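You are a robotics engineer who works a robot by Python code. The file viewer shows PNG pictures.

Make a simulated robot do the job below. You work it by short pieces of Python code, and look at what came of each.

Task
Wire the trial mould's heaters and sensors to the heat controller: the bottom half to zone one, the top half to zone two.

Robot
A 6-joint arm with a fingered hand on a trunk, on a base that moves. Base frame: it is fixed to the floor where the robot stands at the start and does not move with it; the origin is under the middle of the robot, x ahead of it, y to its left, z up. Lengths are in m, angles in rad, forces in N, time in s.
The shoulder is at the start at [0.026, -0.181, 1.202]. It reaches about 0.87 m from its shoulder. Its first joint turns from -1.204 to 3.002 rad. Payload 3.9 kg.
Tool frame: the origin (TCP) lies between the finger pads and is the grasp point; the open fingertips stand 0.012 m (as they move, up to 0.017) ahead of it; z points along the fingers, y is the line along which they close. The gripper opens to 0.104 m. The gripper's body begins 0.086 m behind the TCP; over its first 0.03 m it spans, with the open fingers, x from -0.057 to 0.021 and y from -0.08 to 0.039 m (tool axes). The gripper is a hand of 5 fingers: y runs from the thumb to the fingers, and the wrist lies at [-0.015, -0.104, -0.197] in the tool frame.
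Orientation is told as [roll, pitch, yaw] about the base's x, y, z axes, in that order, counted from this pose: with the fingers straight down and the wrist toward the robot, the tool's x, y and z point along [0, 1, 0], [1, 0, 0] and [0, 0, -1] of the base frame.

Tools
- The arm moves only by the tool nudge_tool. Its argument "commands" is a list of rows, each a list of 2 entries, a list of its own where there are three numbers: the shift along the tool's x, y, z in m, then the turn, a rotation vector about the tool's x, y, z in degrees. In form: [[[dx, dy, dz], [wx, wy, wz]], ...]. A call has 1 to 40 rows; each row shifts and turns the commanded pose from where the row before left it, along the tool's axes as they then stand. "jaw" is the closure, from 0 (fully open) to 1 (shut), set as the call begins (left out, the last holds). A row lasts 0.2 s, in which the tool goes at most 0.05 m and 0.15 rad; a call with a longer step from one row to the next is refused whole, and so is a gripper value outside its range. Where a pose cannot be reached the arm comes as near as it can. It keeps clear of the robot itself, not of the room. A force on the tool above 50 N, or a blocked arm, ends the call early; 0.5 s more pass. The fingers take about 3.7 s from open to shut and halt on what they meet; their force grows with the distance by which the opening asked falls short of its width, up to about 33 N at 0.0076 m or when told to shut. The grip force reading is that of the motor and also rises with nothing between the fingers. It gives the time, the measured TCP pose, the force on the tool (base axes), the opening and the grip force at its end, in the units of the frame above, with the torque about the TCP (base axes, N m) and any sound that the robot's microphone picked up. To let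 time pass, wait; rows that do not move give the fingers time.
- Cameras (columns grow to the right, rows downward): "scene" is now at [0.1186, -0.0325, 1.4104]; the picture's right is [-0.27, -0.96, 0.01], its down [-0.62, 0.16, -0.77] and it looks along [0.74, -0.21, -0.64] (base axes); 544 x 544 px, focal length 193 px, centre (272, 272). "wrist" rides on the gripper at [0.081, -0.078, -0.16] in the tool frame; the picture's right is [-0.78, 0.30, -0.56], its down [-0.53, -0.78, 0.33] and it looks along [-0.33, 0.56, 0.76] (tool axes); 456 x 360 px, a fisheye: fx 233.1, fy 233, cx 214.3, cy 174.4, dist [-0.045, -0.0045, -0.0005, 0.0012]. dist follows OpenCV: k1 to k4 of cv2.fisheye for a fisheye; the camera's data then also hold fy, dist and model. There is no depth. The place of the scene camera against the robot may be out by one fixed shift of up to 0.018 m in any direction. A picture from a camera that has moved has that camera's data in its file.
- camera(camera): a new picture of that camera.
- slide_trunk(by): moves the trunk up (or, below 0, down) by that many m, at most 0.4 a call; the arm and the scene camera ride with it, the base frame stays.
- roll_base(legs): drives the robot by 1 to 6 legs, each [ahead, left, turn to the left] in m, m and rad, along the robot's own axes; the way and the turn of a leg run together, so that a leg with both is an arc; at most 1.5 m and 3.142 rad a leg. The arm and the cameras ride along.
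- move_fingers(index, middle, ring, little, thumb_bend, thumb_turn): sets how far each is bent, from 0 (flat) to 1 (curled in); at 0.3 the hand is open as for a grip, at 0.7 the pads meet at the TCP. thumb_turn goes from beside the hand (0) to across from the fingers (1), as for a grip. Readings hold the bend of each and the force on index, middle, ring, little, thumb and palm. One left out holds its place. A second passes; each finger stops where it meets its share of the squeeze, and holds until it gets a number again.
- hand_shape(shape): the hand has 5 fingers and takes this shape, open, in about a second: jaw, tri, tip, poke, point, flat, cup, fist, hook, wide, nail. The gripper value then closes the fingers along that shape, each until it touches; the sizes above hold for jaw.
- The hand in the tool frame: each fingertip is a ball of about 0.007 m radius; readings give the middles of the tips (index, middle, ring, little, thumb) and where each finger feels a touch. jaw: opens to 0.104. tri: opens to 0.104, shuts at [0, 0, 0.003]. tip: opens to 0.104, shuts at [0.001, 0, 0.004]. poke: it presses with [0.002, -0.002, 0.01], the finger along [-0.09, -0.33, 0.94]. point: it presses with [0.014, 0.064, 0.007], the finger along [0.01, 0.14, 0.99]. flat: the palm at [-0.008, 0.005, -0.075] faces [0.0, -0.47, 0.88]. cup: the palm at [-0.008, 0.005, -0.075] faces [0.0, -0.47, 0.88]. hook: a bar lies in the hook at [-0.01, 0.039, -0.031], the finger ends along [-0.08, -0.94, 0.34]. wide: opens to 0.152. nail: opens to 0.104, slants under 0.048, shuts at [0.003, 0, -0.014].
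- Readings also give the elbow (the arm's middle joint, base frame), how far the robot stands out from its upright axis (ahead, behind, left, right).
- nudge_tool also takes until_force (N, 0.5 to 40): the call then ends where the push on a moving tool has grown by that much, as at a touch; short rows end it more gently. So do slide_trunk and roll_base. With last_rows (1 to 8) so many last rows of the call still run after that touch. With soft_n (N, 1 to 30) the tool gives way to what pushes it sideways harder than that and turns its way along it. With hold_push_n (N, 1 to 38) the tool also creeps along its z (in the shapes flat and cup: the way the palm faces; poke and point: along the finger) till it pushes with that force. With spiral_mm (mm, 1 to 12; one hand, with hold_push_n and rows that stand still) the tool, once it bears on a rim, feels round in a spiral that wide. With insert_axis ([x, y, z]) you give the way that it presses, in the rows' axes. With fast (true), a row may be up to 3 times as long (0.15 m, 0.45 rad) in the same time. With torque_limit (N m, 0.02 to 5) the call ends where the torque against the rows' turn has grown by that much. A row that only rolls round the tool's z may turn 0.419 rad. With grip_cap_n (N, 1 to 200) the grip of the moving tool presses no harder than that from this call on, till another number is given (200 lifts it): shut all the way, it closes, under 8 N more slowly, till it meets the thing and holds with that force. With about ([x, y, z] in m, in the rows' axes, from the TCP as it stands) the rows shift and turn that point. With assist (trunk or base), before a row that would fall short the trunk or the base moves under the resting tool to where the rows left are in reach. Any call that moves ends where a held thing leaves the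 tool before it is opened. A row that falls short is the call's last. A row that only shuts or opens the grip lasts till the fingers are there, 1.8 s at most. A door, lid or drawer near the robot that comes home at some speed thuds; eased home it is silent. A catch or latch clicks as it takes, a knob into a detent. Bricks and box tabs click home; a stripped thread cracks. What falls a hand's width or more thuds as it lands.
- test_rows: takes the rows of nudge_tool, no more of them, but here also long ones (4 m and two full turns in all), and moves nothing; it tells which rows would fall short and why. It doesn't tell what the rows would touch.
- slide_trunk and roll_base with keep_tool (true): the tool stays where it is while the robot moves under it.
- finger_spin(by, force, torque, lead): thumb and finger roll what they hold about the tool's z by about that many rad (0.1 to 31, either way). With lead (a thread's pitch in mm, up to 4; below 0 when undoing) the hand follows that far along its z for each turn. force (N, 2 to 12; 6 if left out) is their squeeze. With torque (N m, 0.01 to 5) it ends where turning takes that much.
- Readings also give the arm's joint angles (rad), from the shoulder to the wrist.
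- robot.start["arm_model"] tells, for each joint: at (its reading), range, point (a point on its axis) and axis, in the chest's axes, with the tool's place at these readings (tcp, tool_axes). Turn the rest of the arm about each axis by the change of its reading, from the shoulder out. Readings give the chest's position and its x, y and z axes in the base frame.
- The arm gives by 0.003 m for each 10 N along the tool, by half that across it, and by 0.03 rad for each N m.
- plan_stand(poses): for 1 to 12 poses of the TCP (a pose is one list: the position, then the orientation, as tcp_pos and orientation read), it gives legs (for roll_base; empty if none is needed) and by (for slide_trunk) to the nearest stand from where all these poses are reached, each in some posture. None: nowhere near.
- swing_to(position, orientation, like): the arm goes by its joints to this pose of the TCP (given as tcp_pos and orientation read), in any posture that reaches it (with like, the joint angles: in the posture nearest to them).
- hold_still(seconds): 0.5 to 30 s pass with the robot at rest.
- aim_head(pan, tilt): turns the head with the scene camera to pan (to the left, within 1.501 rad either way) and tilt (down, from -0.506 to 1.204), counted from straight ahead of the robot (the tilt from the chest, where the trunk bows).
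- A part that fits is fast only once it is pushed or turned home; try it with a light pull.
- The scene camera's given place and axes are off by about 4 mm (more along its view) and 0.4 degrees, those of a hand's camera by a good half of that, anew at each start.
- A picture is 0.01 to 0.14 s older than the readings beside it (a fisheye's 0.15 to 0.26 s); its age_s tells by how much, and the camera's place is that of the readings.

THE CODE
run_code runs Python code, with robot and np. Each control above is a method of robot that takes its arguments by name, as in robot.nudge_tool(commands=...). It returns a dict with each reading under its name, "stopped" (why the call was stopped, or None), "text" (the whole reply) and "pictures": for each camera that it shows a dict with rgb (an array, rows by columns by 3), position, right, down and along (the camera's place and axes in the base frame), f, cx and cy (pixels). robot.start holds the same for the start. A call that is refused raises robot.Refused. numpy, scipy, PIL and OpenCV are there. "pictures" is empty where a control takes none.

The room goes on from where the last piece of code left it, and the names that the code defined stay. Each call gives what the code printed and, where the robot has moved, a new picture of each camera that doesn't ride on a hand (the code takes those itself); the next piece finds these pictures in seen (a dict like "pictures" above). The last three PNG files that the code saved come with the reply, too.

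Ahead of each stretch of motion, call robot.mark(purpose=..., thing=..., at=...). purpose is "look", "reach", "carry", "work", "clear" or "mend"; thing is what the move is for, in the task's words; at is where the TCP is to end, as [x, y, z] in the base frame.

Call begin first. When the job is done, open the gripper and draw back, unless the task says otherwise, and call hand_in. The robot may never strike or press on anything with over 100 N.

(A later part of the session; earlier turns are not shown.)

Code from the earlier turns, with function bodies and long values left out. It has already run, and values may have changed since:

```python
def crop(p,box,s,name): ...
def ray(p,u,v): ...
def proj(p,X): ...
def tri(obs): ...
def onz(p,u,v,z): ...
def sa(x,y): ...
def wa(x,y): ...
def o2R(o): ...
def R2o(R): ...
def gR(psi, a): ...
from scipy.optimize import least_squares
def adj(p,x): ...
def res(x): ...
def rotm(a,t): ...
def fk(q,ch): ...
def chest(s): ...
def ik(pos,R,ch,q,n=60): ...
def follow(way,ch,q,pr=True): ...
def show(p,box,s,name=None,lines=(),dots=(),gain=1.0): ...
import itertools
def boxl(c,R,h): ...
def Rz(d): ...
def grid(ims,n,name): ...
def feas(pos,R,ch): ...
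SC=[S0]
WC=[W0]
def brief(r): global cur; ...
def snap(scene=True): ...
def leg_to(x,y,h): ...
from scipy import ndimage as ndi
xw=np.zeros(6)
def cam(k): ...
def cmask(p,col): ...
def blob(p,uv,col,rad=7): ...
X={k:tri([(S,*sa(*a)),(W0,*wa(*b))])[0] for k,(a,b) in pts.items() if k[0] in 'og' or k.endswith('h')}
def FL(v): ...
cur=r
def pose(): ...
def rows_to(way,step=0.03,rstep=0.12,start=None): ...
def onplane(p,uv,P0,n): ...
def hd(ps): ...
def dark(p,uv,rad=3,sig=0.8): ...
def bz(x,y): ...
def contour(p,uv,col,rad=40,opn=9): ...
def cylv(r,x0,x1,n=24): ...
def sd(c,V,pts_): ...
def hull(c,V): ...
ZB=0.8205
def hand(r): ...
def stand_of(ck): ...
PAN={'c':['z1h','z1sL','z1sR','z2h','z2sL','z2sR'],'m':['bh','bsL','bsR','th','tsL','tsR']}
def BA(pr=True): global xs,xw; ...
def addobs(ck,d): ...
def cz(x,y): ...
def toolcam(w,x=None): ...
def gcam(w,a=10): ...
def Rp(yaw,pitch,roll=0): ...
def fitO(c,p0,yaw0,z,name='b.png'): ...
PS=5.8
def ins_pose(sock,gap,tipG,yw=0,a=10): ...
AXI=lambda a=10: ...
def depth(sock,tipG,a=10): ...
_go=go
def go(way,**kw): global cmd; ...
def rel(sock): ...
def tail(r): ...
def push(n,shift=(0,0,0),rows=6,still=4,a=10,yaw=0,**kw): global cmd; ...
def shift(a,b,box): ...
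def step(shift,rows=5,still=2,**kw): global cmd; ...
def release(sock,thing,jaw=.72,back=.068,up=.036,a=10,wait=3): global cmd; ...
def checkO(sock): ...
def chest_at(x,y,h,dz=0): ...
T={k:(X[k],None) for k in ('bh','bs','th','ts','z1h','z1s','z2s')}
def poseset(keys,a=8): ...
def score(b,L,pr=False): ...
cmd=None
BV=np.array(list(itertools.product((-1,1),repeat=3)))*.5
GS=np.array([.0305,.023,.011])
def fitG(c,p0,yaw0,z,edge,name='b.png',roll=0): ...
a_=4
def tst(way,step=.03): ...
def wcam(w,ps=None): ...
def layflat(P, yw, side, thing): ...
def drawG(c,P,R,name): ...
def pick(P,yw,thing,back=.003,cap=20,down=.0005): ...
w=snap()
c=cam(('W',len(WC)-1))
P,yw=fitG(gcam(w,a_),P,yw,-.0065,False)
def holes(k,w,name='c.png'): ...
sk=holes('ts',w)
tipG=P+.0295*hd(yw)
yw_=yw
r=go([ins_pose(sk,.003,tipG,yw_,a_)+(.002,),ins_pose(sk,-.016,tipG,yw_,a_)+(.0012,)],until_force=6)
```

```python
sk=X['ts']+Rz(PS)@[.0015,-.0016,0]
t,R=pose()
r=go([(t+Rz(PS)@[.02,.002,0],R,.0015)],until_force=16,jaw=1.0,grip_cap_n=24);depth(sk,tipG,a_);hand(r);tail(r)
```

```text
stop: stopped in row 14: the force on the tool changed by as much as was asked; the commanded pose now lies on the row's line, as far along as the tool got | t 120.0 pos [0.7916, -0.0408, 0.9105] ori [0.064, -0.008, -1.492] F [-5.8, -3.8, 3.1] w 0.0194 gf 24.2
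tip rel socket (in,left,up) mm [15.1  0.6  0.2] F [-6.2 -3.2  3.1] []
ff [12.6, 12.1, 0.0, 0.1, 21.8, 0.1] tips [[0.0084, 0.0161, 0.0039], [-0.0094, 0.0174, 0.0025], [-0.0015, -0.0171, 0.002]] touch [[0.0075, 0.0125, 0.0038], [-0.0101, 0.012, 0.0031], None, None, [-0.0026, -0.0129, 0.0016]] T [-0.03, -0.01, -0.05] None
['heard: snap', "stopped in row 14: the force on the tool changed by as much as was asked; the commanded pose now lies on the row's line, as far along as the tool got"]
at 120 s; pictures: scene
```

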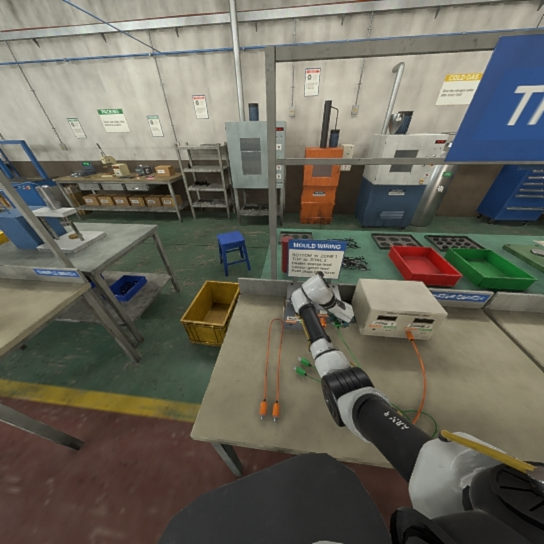

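```python
def pulltest(sock,want=3.):
    F=Rz(PS).T@cur['force'];d0=rel(sock)
    r=step((-(want-F[0])/1750,F[1]/2000,0),rows=4);d1=rel(sock);return d0[0]-d1[0]
def checkG(sock):
    w=snap();c=cam(('W',len(WC)-1));show(c,(0,0,456,360),2,'a.png');drawG(c,sock-.01525*hd(PS),Rz(PS),'b.png');return c
d=pulltest(sk)
if d<.003:
    release(sk,'sensor lead plug in top half',jaw=.655,back=.08,up=.03,a=8,wait=2);c=checkG(sk);show(SC[-1],(270,300,500,480),5,'c.png')
```

```text
TCP rel socket mm [-17.1  -0.    6.9] F [-6.2 -3.2  3.1]
stop: None | t 121.2 pos [0.7905, -0.0403, 0.9109] ori [0.067, -0.009, -1.487] F [2.5, -1.8, 2.0] w 0.0194 gf 23.5
ff [12.3, 11.4, 0.0, 0.1, 21.9, 0.1] tips [[0.0084, 0.0161, 0.0039], [-0.0097, 0.0156, 0.0032], [-0.0009, -0.0187, 0.0022]] touch [[0.0081, 0.0116, 0.0042], [-0.0103, 0.0119, 0.0025], None, None, [-0.0015, -0.0138, 0.0018]] T [-0.03, 0.03, 0.02] None
['mean force: [1.15, -1.31, 1.37]']
TCP rel socket mm [-18.1   0.6   7.3] F [ 2.3 -2.   2. ]
stop: None | t 124.3 pos [0.7263, -0.0468, 0.9323] ori [0.141, 0.007, -1.467] F [-0.8, -0.6, -0.8] w 0.0378 gf 0.0
[]
W 29 S 17
at 124 s; pictures: scene, a.png, b.png, c.png
```

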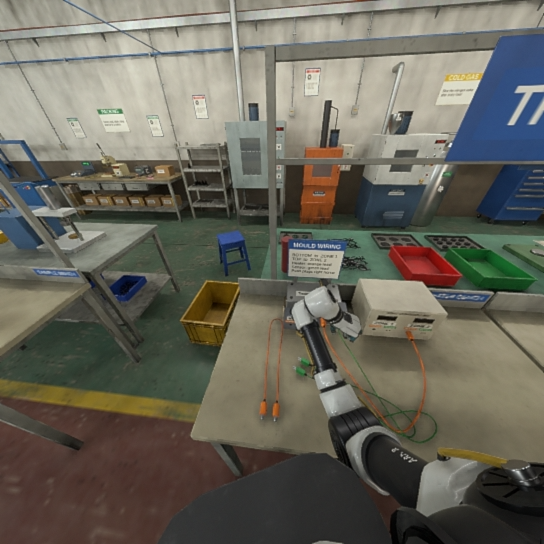

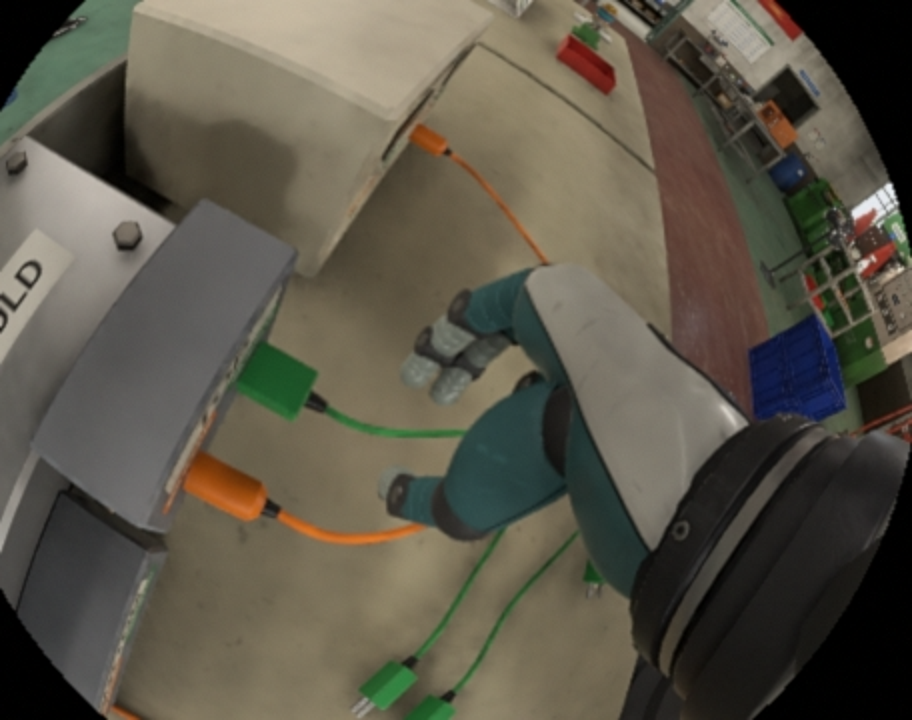

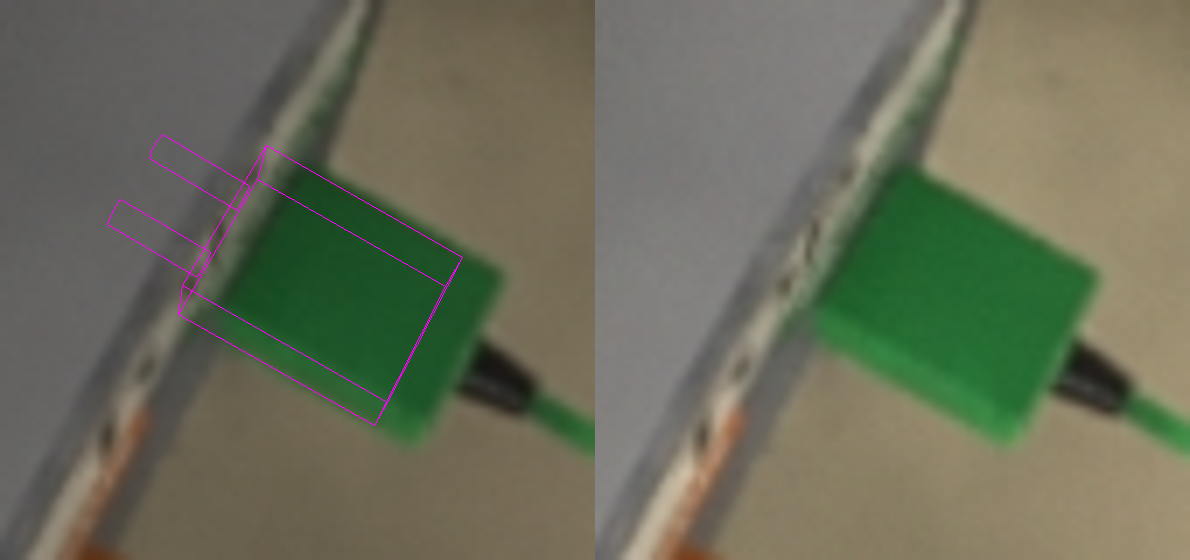

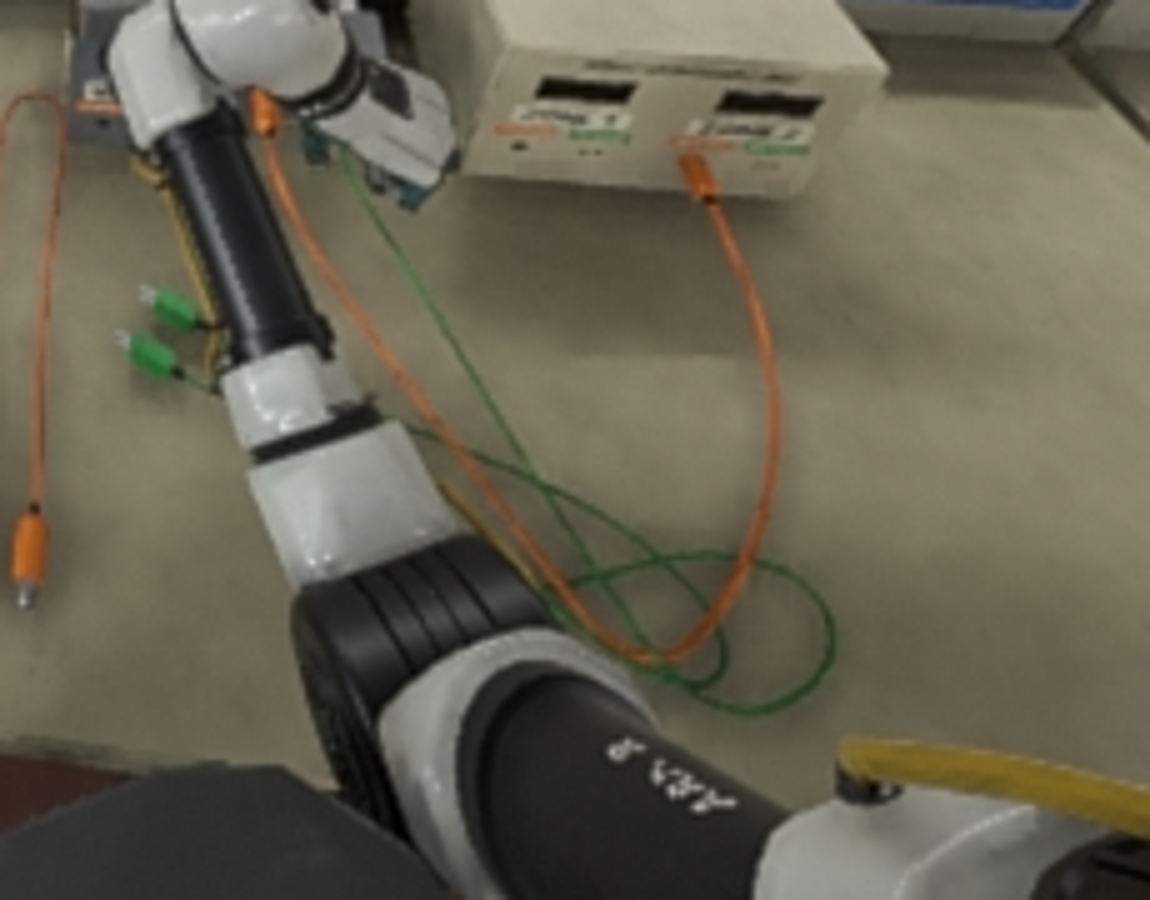

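```python
P,yw=T['g2a'];a_=6;P=P+[0,.002,0]
robot.mark(purpose='reach',thing='other plug of the top sensor lead',at=FL(P))
g=P-.0085*hd(yw-90)-.0005*hd(yw)
r=go([([.66,-.07,.922],gR(52,8)),(np.r_[g[:2],.870],gR(yw,a_))],test=True)
w=snap();c=wcam(w);show(c,(0,0,456,360),2,'a.png');P,yw=fitG(c,P,yw,.832,True)
```

```text
stop: None | t 128.0 pos [0.497, -0.0717, 0.8697] ori [0.113, -0.004, 0.087] F [-0.3, 0.2, -0.7] w 0.0378 gf 0.0
W 30 S 18
plug [ 0.507  -0.0719  0.832 ] 94.1 res 0.23
at 128 s; pictures: scene, a.png, b.png
```

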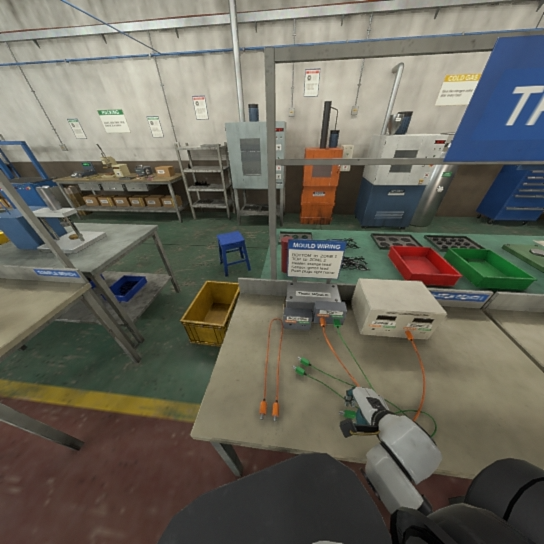

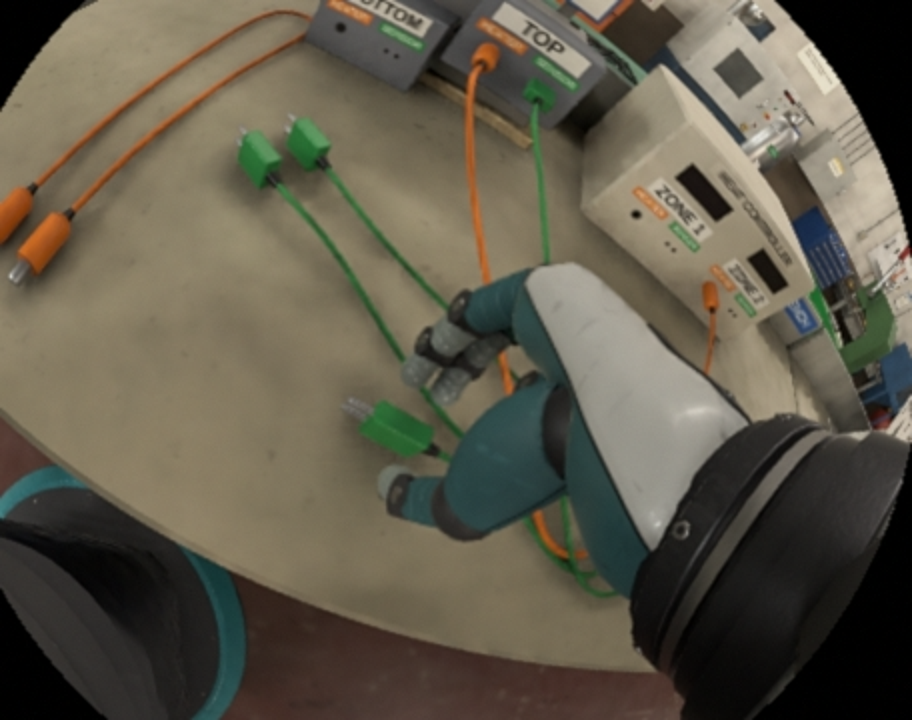

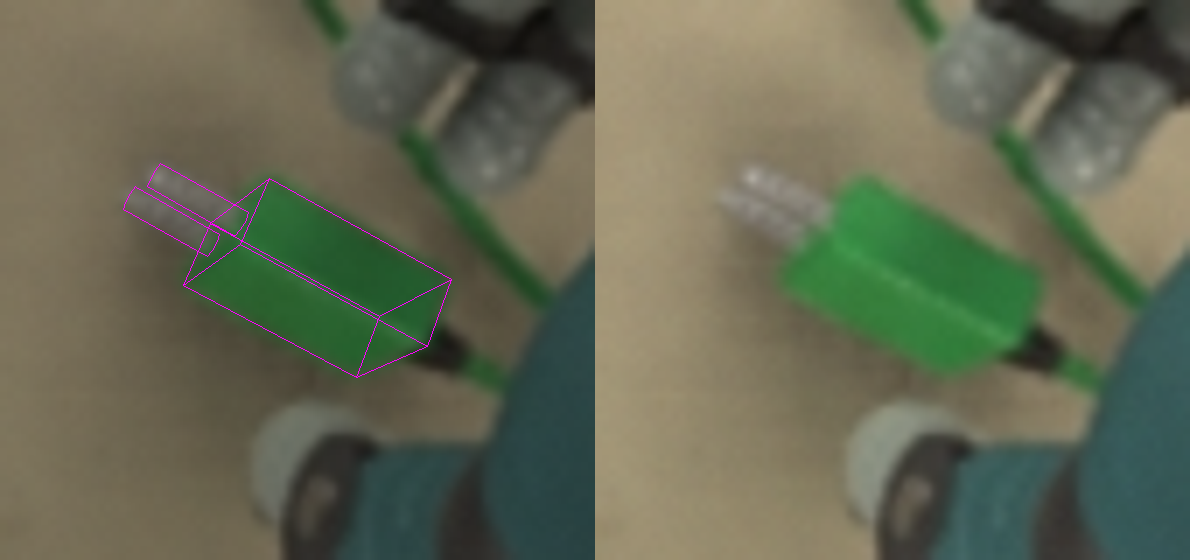

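```python
def layflat(P,yw,side,thing):
    e=hd(yw-90)*side;R=gR(yw,a_);g=np.r_[(P+.0085*e-.0005*hd(yw))[:2],ZB+.0225]
    robot.mark(purpose='work',thing=thing,at=FL(g+.023*e+[0,0,.005]))
    r=go([(g,R,.007),(g+.004*e,R,.003),(g+.023*e+[0,0,.005],R,.003)],test=True,extra=2);tail(r)
    w=snap(False);return fitG(wcam(w),P+.021*e,yw,ZB+.0055,False)
P,yw=layflat(P,yw,-1,'other plug of the top sensor lead, laid flat')
```

```text
stop: None | t 131.1 pos [0.4758, -0.0744, 0.8463] ori [0.105, 0.001, 0.071] F [0.4, -0.1, 0.7] w 0.0378 gf 0.0
['mean force: [0.46, 0.54, 0.39]']
W 31 S 18
plug [ 0.4861 -0.0828  0.826 ] 103.9 res 1.83
at 131 s; pictures: scene, b.png
```

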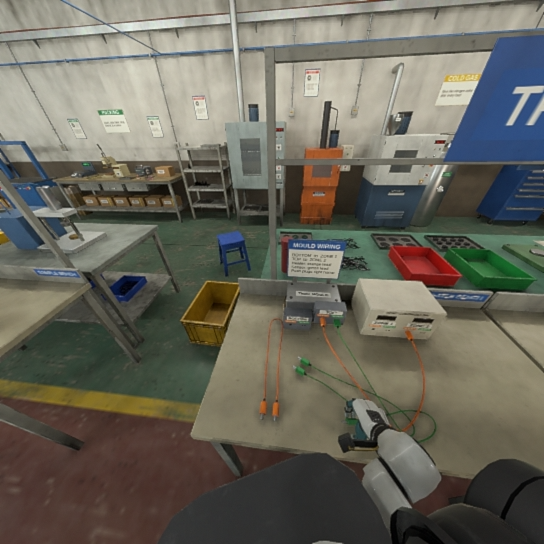

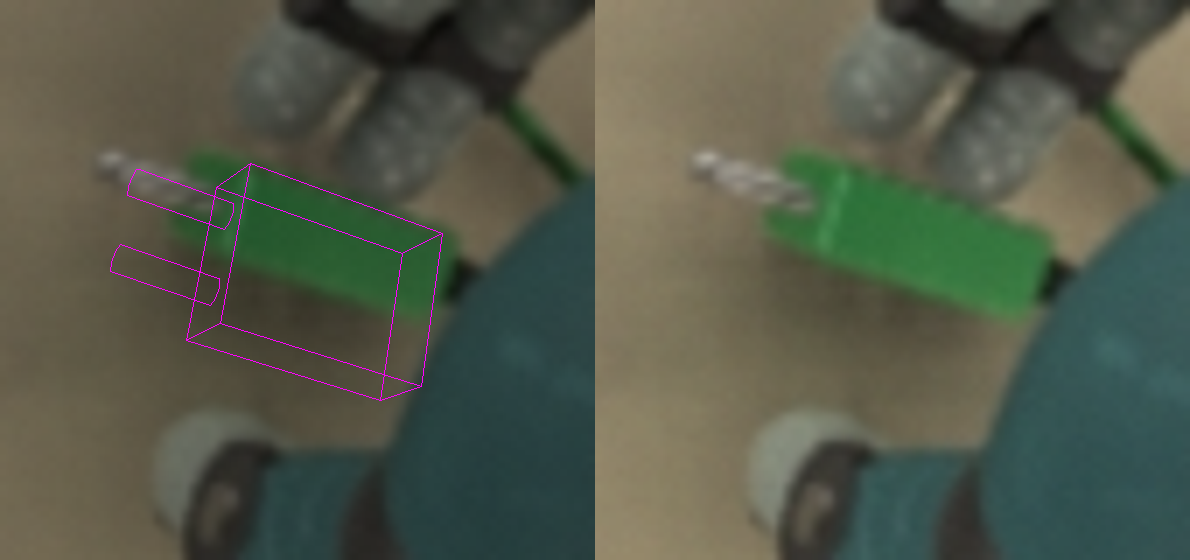

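```python
t,R=cmd
r=go([(t-.008*hd(104-90)+[0,0,.0055],gR(102,a_),.0025)],extra=2);tail(r)
w=snap(False);P,yw=fitG(wcam(w),[.478,-.08],105,ZB+.0055,False)
```

```text
stop: None | t 132.5 pos [0.4684, -0.0774, 0.8538] ori [0.109, 0.0, 0.208] F [-0.7, -0.2, -0.8] w 0.0378 gf 0.1
['mean force: [0.01, -0.12, -0.4]']
W 32 S 18
Traceback (most recent call last):
  File "code73", line 4, in <module>
    w=snap(False);P,yw=fitG(wcam(w),[.478,-.08],105,ZB+.0055,False)
                       ~~~~^^^^^^^^^^^^^^^^^^^^^^^^^^^^^^^^^^^^^^^^
  File "code60", line 4, in fitG
    q=contour(c,proj(c,np.r_[p0[:2],z]),'g',opn=15);best=None;Rr=Rp(0,0,90 if edge else roll);V=(BV*GS)@Rr.T
  File "code24", line 12, in contour
    assert L>0
           ^^^
AssertionError
at 133 s; pictures: scene
```

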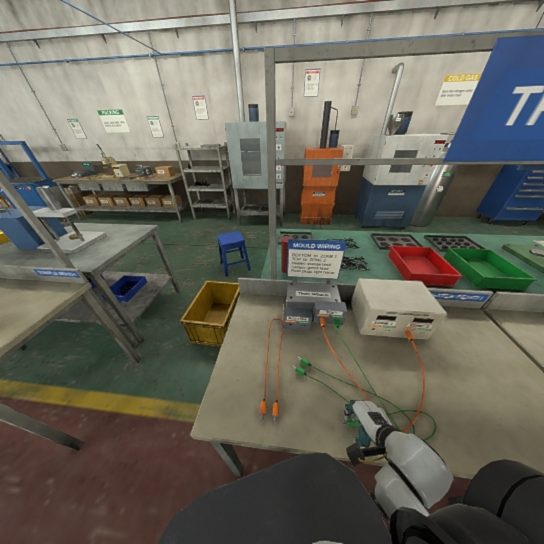

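```python
w=snap(False);grid([show(WC[i],(150,150,270,280),5,gain=1.2) for i in (-2,-1)],2,'b.png');hand(cur)
```

```text
W 33 S 18
ff [0.0, 0.1, 0.0, 0.0, 0.0, 0.0] tips [[0.0086, 0.0247, 0.0043], [-0.0085, 0.0246, 0.0038], [0.0002, -0.0259, 0.0014]] touch None T [-0.02, 0.03, -0.02] None
at 133 s; pictures: b.png
```

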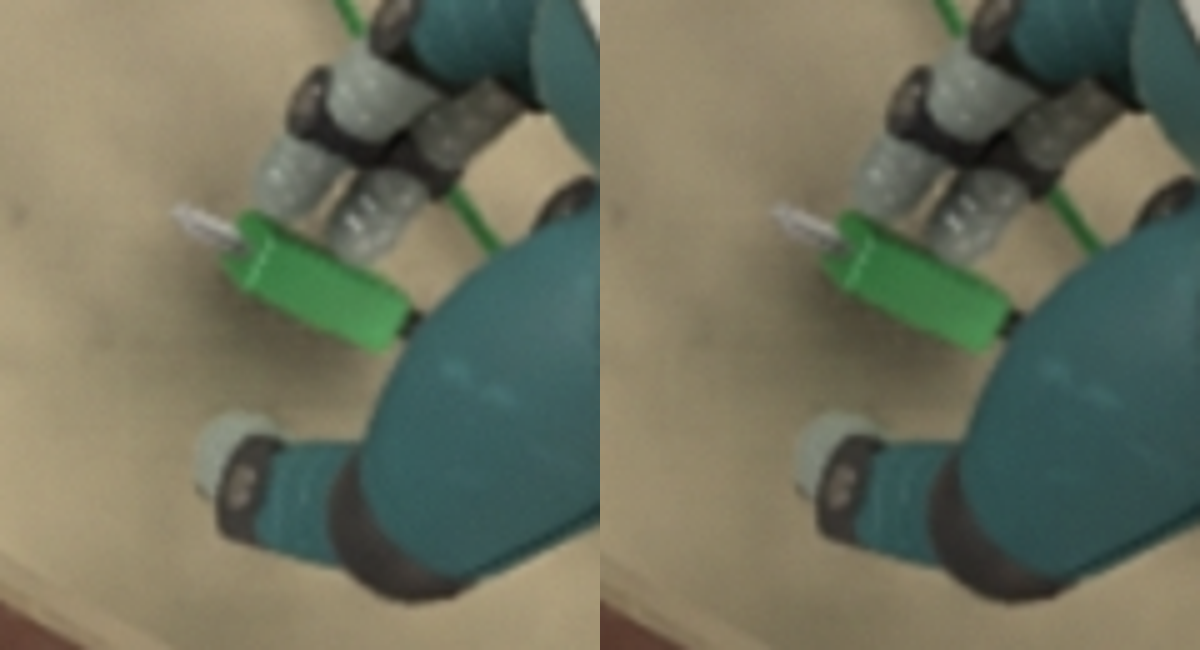

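```python
t,R=cmd
r=go([(t-.011*hd(104-90)+[0,0,-.002],R,.0025)],extra=2);tail(r)
w=snap(False);show(w,(150,150,270,280),5,'a.png',gain=1.2)
def findG(c,p0,z,col='g'):
    m=ndi.gaussian_filter(np.minimum(cmask(c,col),.3),3);im=np.asarray(c['rgb']).astype(float)
    if col=='g':m=m*(ndi.gaussian_filter((im[...,1]-im[...,2])/(im[...,1]+im[...,2]+20),3)>.1)
    u,v=proj(c,np.r_[p0[:2],z]);yy,xx=np.mgrid[:m.shape[0],:m.shape[1]];m=ndi.gaussian_filter(m,3)-np.hypot(xx-u,yy-v)*.002
    i=np.unravel_index(m.argmax(),m.shape);return onz(c,i[1],i[0],z)
c=wcam(w);P,yw=fitG(c,findG(c,[.47,-.08],.826),105,ZB+.0055,False)
```

```text
stop: None | t 134.0 pos [0.4569, -0.078, 0.8527] ori [0.109, 0.0, 0.208] F [0.1, -0.6, -0.6] w 0.0378 gf 0.1
['mean force: [0.03, 0.0, -0.45]']
W 34 S 18
plug [ 0.4804 -0.0839  0.826 ] 127.7 res 1.12
at 134 s; pictures: scene, a.png, b.png
```

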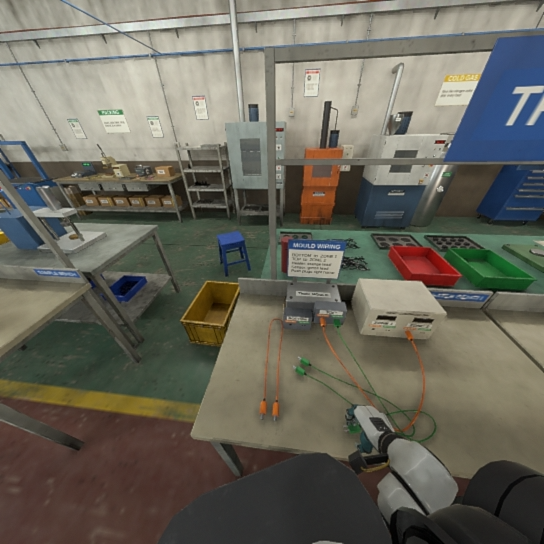

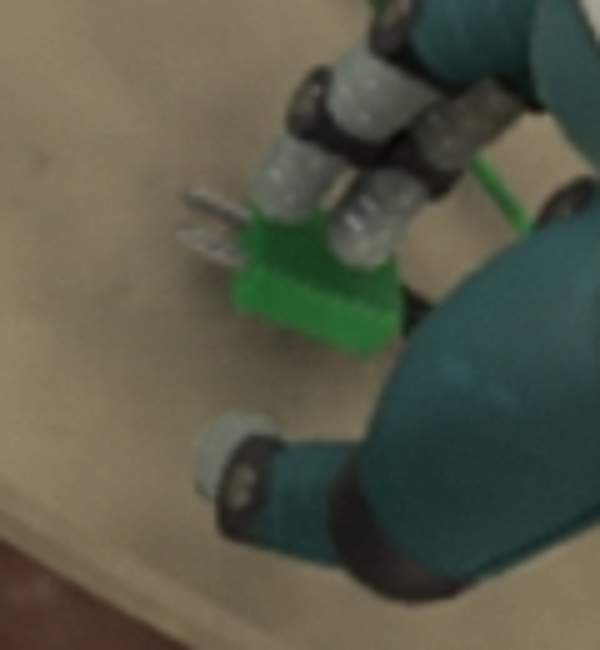

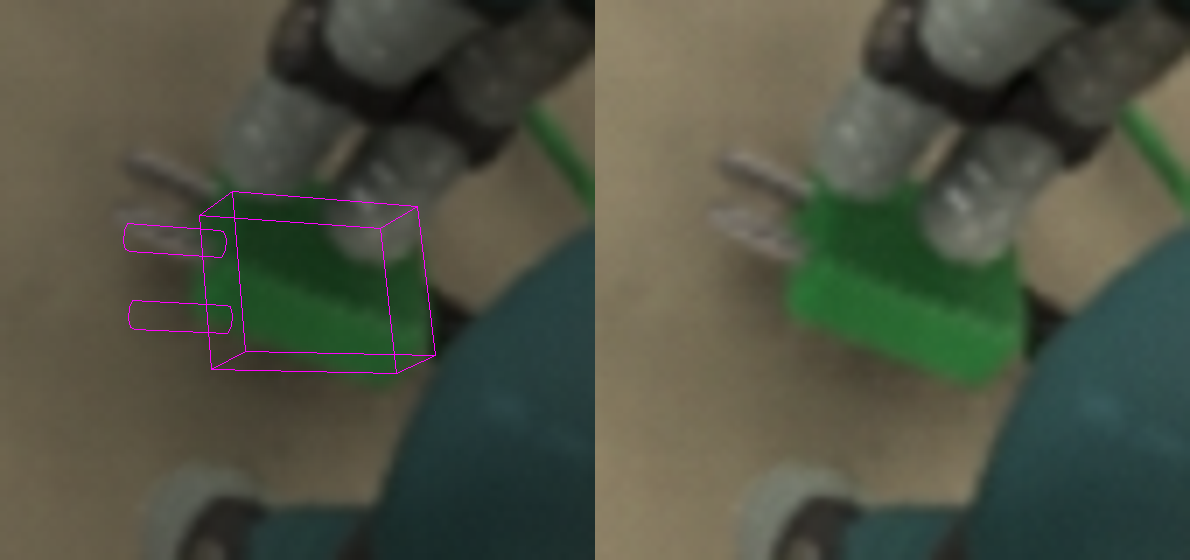

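```python
w=snap(False);c=wcam(w);grid([show(WC[i],(150,150,270,280),5,gain=1.3) for i in (-2,-1)],2,'a.png');show(robot.camera(camera='scene')['pictures']['scene'],(290,310,470,470),6,'c.png')
```

```text
W 35 S 18
at 134 s; pictures: a.png, c.png
```

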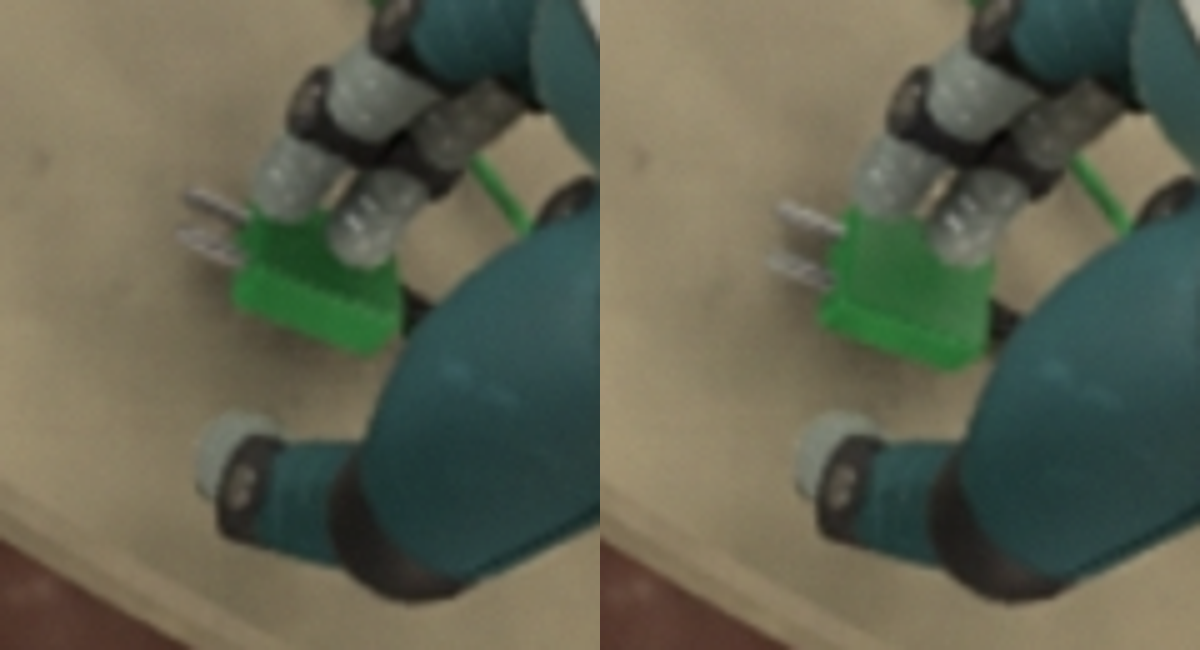

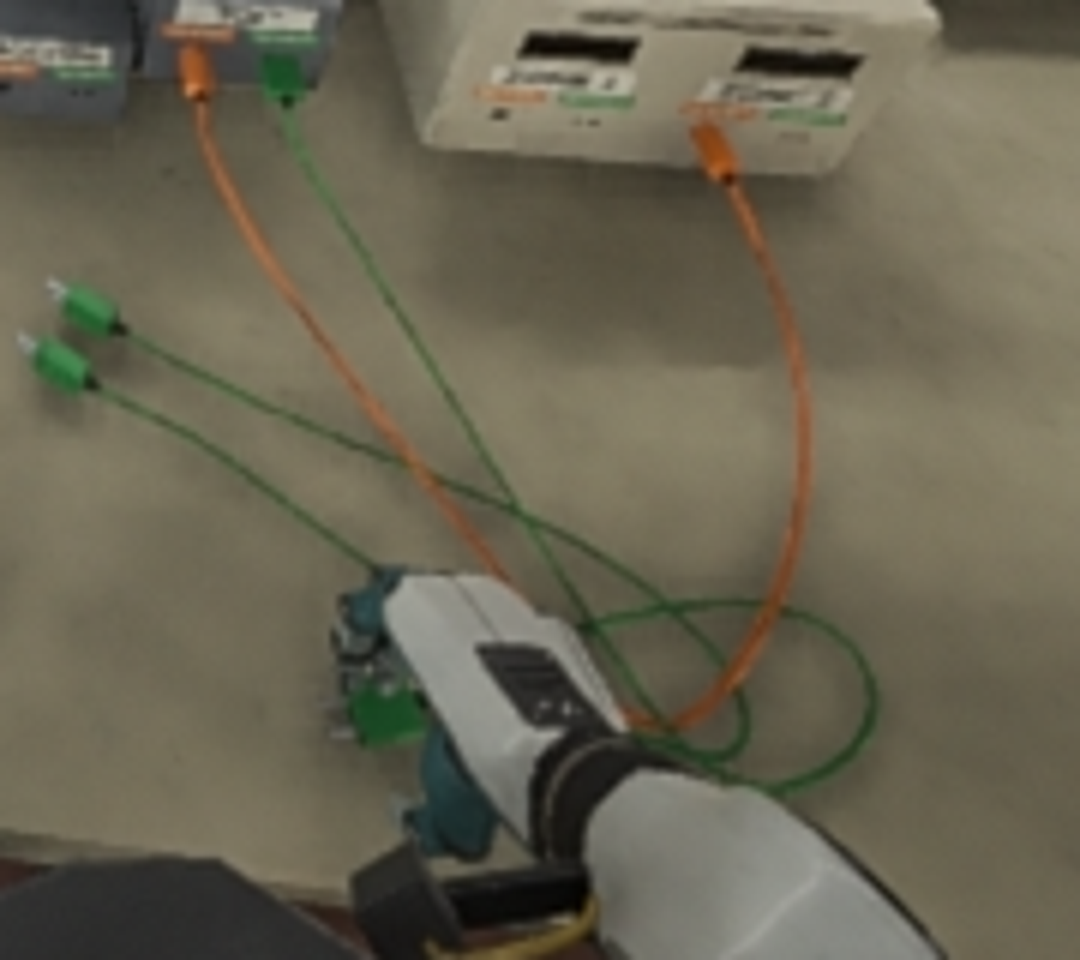

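```python
def fitG(c,p0,yaw0,z,edge,name='b.png',roll=0):
    q=contour(c,proj(c,np.r_[p0[:2],z]),'g',opn=15);best=None;Rr=Rp(0,0,90 if edge else roll);V=(BV*GS)@Rr.T
    def f(x):
        d=sd(c,np.r_[x[:2],z]+V@Rz(x[2]).T,q);return d
    for dy,dyaw in itertools.product((0,.002,-.002,.004,-.004),(0,-7,7)):
        s=least_squares(f,np.r_[np.array(p0[:2])+dy*hd(yaw0+90)[:2],yaw0+dyaw],loss='cauchy',f_scale=.4,x_scale=[.001]*2+[3])
        s.c2=np.minimum(s.fun**2,np.where(s.fun>0,9,1)).sum()
        if best is None or s.c2<best.c2:best=s
    x=best.x;P=np.r_[x[:2],z]
    if name:drawG(c,P,Rz(x[2])@Rr,name)
    print('plug',P,round(x[2],1),'res %.2f'%np.median(abs(best.fun)));return P,x[2]
az=lambda x,y:(150+(x-600)/5-.5,150+y/5-.5)
tp_=(onz(c,*az(778,205),.826)+onz(c,*az(769,259),.826))/2;bk=onz(c,*az(978,318),.826);d=tp_-bk;yw=np.degrees(np.arctan2(d[1],d[0]));P=tp_-.0295*hd(yw);print(P,yw)
robot.mark(purpose='reach',thing='other plug of the top sensor lead',at=FL(P))
r=go([(np.r_[(P-.004*hd(yw))[:2],.844],gR(yw,a_),.007)],test=True)
w=snap(False);P,yw=fitG(wcam(w),P,yw,.826,False)
```

```text
[ 0.4773 -0.0815  0.826 ] 108.15583731280401
stop: None | t 135.5 pos [0.479, -0.0854, 0.8422] ori [0.103, -0.001, 0.318] F [0.5, -0.6, 0.0] w 0.0378 gf 0.0
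W 36 S 18
plug [ 0.4749 -0.0828  0.826 ] 110.7 res 0.28
at 136 s; pictures: scene, b.png
```

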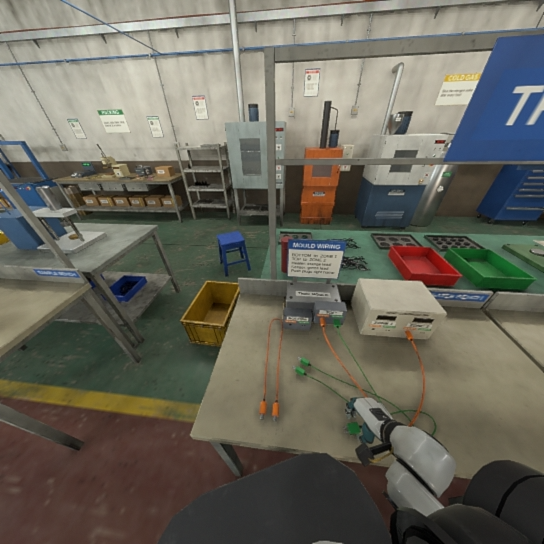

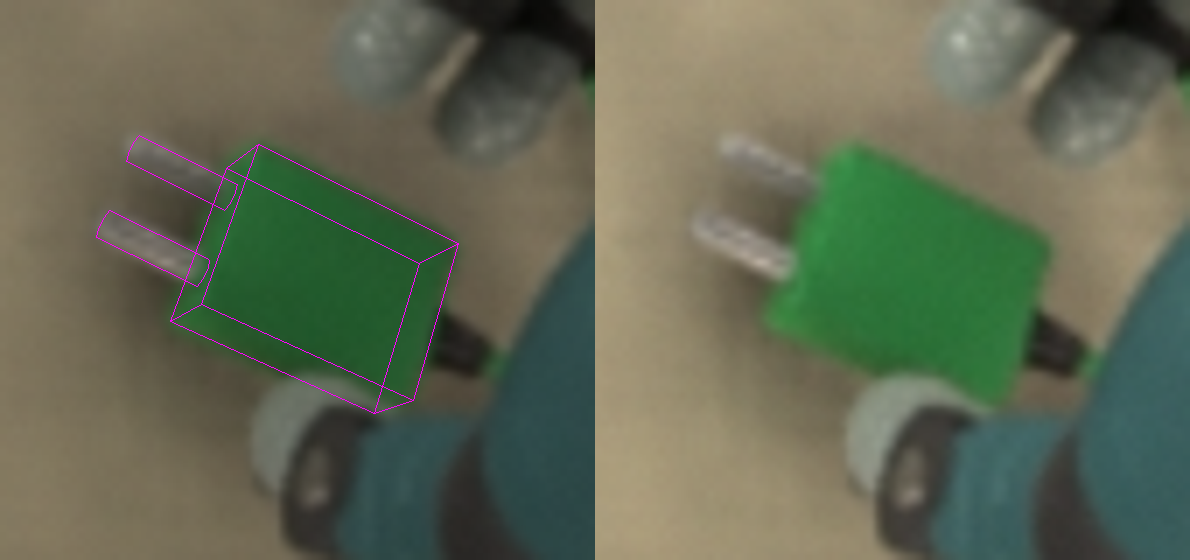

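```python
def pick(P,yw,thing,back=.003,cap=20,down=.0005):
    Rg=gR(yw,a_);g=P-back*hd(yw);robot.mark(purpose='reach',thing=thing,at=FL(np.r_[g[:2],.832]))
    way=[(np.r_[g[:2],.843],Rg,.006)] if cur['tcp_pos'][2]>.845 else []
    r=go(way+[(np.r_[g[:2],.837],Rg,.004),(np.r_[g[:2],.824],Rg,.001)],until_force=3,test=True);hand(r)
    assert r['tcp_pos'][2]<.836
    t,R=pose()
    r=_go([(t-[0,0,down],R)],extra=5,jaw=1.0,grip_cap_n=cap);hand(r)
pick(P,yw,'other plug of the top sensor lead',back=.0035)
w=snap(False);P,yw=fitG(gcam(w,a_),[.003,0],0,-.0068,False,'c.png');tipG=P+.0295*hd(yw)
assert abs(cur['gripper_width']-.02)<.003 and abs(yw)<6
robot.mark(purpose='carry',thing='sensor lead plug to zone two',at=FL(ins_pose(X['z2s'],.01,tipG,0,a_)[0]))
r=go([([.482,-.09,.865],gR(106,a_),.008),([.55,-.15,.90],gR(80,a_)),([.66,-.30,.90],gR(35,a_)),([.70,-.39,.885],gR(12,a_)),ins_pose(X['z2s'],.09,tipG,0,a_)],test=True);hand(r)
w=snap();c=cam(('W',len(WC)-1));show(c,(40,60,300,290),4,'a.png',dots=[X[k] for k in PAN['c']]);P,yw=fitG(gcam(w,a_),P,yw,-.0068,False)
```

```text
stop: stopped in row 11: the force on the tool changed by as much as was asked; the commanded pose now lies on the row's line, as far along as the tool got | t 138.1 pos [0.4763, -0.087, 0.8333] ori [0.101, -0.004, 0.364] F [-0.2, 0.4, 2.3] w 0.0345 gf 0.1
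ff [0.0, 2.0, 0.0, 0.0, 0.0, 0.0] tips [[0.0086, 0.0247, 0.0043], [-0.0096, 0.025, 0.0037], [0.0005, -0.0254, 0.0029]] touch [None, [-0.0133, 0.0228, 0.0121], None, None, None] T [-0.03, -0.09, 0.02] None
stop: None | t 140.5 pos [0.4751, -0.0861, 0.832] ori [0.101, -0.005, 0.361] F [-0.2, -0.2, 0.7] w 0.0199 gf 20.4
ff [9.7, 8.6, 0.0, 0.0, 18.1, 0.1] tips [[0.0086, 0.0173, 0.0043], [-0.009, 0.0183, 0.002], [0.0003, -0.0179, 0.0027]] touch [[0.0094, 0.0131, 0.0039], [-0.0095, 0.0135, 0.0034], None, None, [-0.0007, -0.0123, 0.0034]] T [0.01, 0.05, -0.02] None
W 37 S 18
plug [ 0.0027 -0.0006 -0.0068] 4.0 res 0.65
TEST: would fall short: row 9, 10, 11, 12, 14 (row 9: joint 1 at its end (1 is at the shoulder); short by 0.026 m and 0.105 rad; another posture of the arm reaches the last pose; with assist the robot looks for a place from which the rows are in reach)
fingertips at the last pose, as now bent (base frame): [[0.731, -0.408, 0.866], [0.713, -0.411, 0.865], [0.688, -0.389, 0.931], [0.676, -0.391, 0.935], [0.718, -0.375, 0.866]]
Traceback (most recent call last):
  File "code78", line 13, in <module>
    r=go([([.482,-.09,.865],gR(106,a_),.008),([.55,-.15,.90],gR(80,a_)),([.66,-.30,.90],gR(35,a_)),([.70,-.39,.885],gR(12,a_)),ins_pose(X['z2s'],.09,tipG,0,a_)],test=True);hand(r)
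  File "code37", line 6, in go
    r=_go(way,**kw)
  File "code26", line 8, in go
    if not tr.startswith('every row is in reach'): print('TEST:',tr); raise Exception('rows fall short')
                                                                      ^^^^^^^^^^^^^^^^^^^^^^^^^^^^^^^^^^
Exception: rows fall short
at 141 s; pictures: scene, c.png
```

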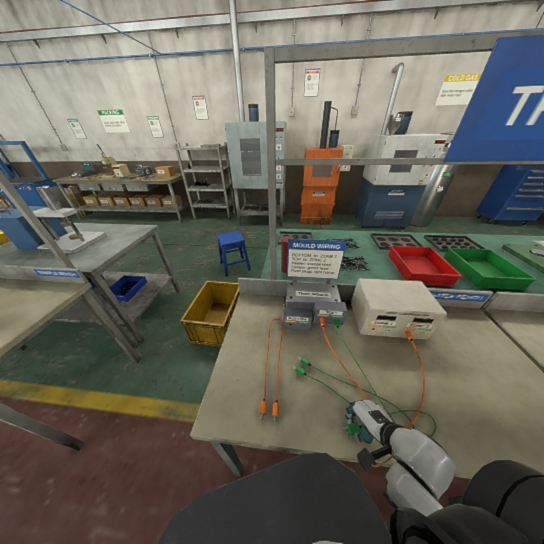

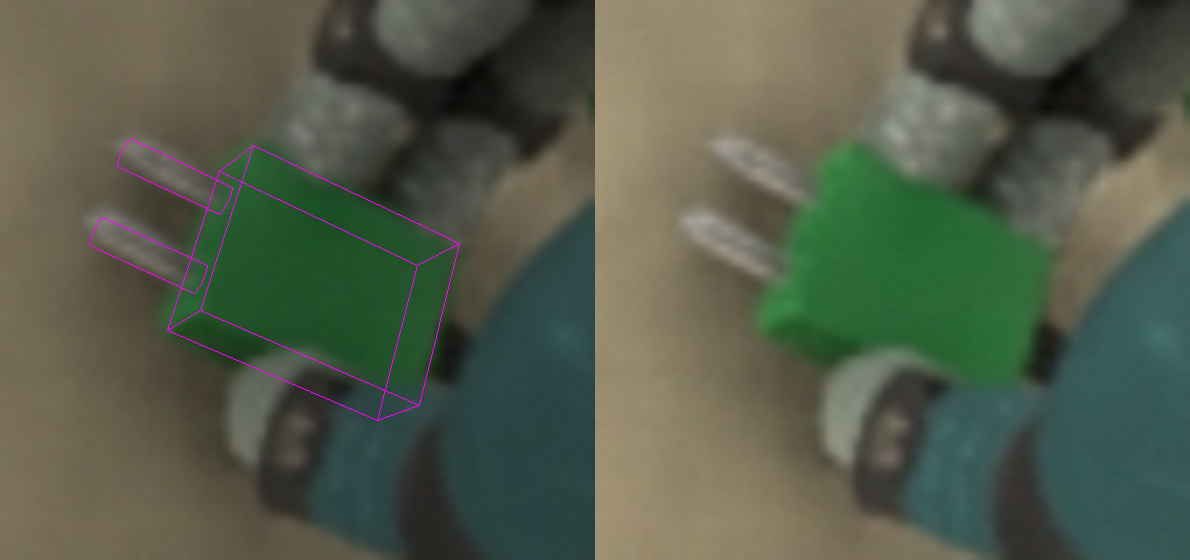

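```python
ch=chest(cur)
way=[([.485,-.085,.862],gR(104,a_),.008),([.57,-.09,.895],gR(72,a_)),([.68,-.22,.90],gR(30,a_)),([.715,-.36,.89],gR(10,a_)),ins_pose(X['z2s'],.085,tipG,2,a_)]
follow([('',np.array(w_[0]),w_[1]) for w_ in way],ch,cur['joint angles']);print(tst(way))
r=go(way,test=True);hand(r)
w=snap();c=cam(('W',len(WC)-1));show(c,(40,60,300,290),4,'a.png',dots=[X[k] for k in PAN['c']]);P,yw=fitG(gcam(w,a_),P,yw,-.0068,False)
```

```text
[-0.92  0.49  0.    2.33 -0.08 -0.79  0.81] err 0.000 0.000 elbow [ 0.14 -0.32  1.13]
 [-0.54  0.35  0.    2.29 -0.21 -1.31  1.1 ] err 0.000 0.000 elbow [ 0.19 -0.24  1.04]
 [-0.31  0.77  0.    1.94  0.07 -1.59  1.83] err 0.000 0.000 elbow [ 0.33 -0.3   1.09]
 [-0.34  1.05  0.    1.6   0.39 -1.44  2.1 ] err 0.000 0.000 elbow [ 0.37 -0.34  1.16]
 [-0.18  0.94  0.    1.39  0.33 -1.42  2.02] err 0.000 0.000 elbow [ 0.38 -0.32  1.13]
(23, 'every row is in reach')
stop: None | t 146.3 pos [0.7238, -0.3906, 0.8687] ori [0.103, -0.001, -1.503] F [0.1, -0.1, 0.0] w 0.0199 gf 19.7
rebased by [-0.0019  0.0002 -0.0014]
ff [9.8, 7.9, 0.0, 0.1, 18.0, 0.1] tips [[0.0086, 0.0173, 0.0043], [-0.009, 0.0183, 0.002], [0.0003, -0.0179, 0.0027]] touch [[0.0089, 0.0124, 0.0041], [-0.0091, 0.0135, 0.0028], None, None, [-0.0004, -0.0119, 0.0028]] T [0.0, 0.01, -0.06] None
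W 38 S 19
plug [ 0.0023 -0.0003 -0.0068] 1.2 res 0.44
at 146 s; pictures: scene, a.png, b.png
```

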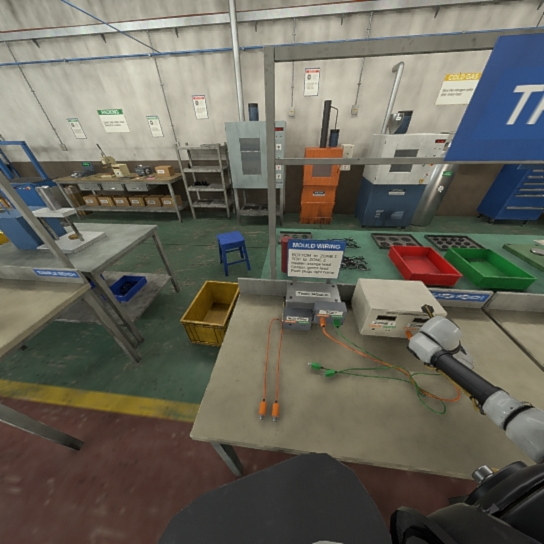

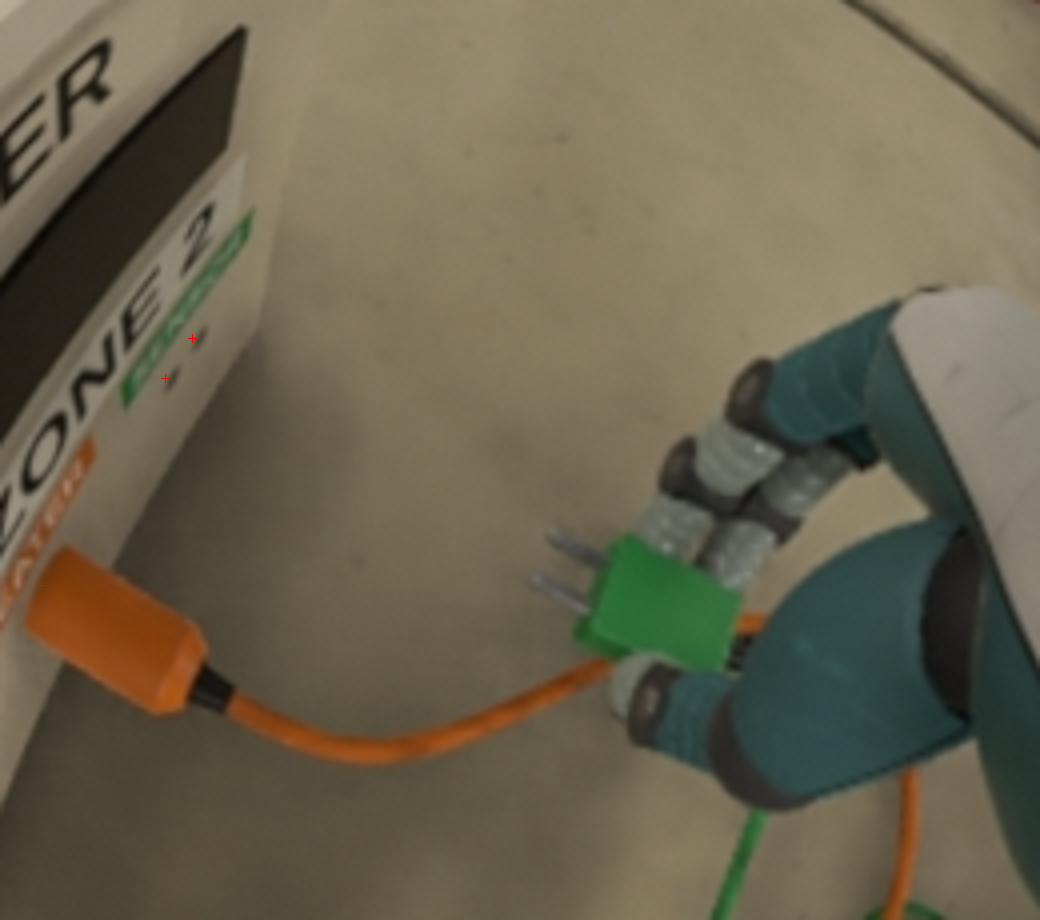

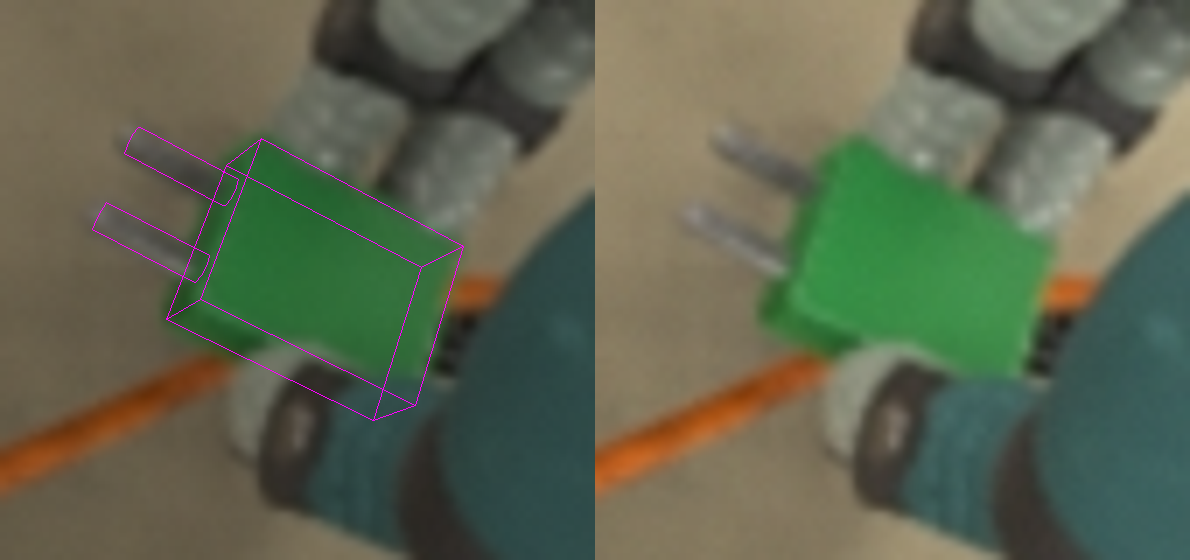

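```python
def holes(k,w,name='c.png',guess=None):
    c=adj(w,xw);out=[]
    m=np.mean([dark(c,proj(c,X[k+e])+(guess if guess is not None else 0),1.8,1.0) for e in('LR' if k[-1]=='s' else [''])],0)
    for cc in (c,wcam(w)):
        Q=onz(cc,*m,X[k][2]);out.append(Q);print('offset mm',(Rz(PS).T@(Q-X[k])*1000).round(1))
    b=(m[0]-20,m[1]-20,m[0]+20,m[1]+20);grid([show(c,b,12,dots=[out[0]],gain=1.5),show(c,b,12,gain=1.5)],2,name)
    return np.mean(out,0)
sk=holes('z2s',w,guess=np.array([1.7,0]));tipG=P+.0298*hd(yw);yw_=yw
def feed(sk,thing,F=6):
    robot.mark(purpose='work',thing=thing,at=FL(ins_pose(sk,-.014,tipG,yw_,a_)[0]))
    r=go([ins_pose(sk,.02,tipG,yw_,a_)+(.015,),ins_pose(sk,.006,tipG,yw_,a_)+(.006,)],test=True);depth(sk,tipG,a_)
    r=go([ins_pose(sk,.003,tipG,yw_,a_)+(.002,),ins_pose(sk,-.016,tipG,yw_,a_)+(.0012,)],until_force=F);d=depth(sk,tipG,a_);hand(r);tail(r);return d
d=feed(sk,'sensor lead plug into zone two')
```

```text
offset mm [-1.5 -0.9  0. ]
offset mm [1.  0.1 0. ]
stop: None | t 148.4 pos [0.8043, -0.3833, 0.8704] ori [0.099, 0.001, -1.494] F [0.0, -0.1, -0.3] w 0.0199 gf 20.0
tip rel socket (in,left,up) mm [-5.8 -0.9  0.2] F [-0.  -0.1 -0.3] []
stop: stopped in row 14: the force on the tool changed by as much as was asked; the commanded pose now lies on the row's line, as far along as the tool got | t 151.7 pos [0.8179, -0.3824, 0.8695] ori [0.106, 0.005, -1.494] F [-3.1, 2.0, 0.4] w 0.0199 gf 19.8
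tip rel socket (in,left,up) mm [ 7.8 -1.3 -0.5] F [-2.9  2.3  0.4] []
ff [9.1, 8.9, 0.0, 0.0, 19.6, 0.1] tips [[0.0101, 0.0167, 0.003], [-0.009, 0.0183, 0.002], [-0.0012, -0.017, 0.0031]] touch [[0.0092, 0.0126, 0.0029], [-0.009, 0.0128, 0.0031], None, None, [0.0002, -0.0128, 0.0026]] T [-0.01, 0.0, 0.06] None
["stopped in row 14: the force on the tool changed by as much as was asked; the commanded pose now lies on the row's line, as far along as the tool got"]
at 152 s; pictures: scene, c.png
```

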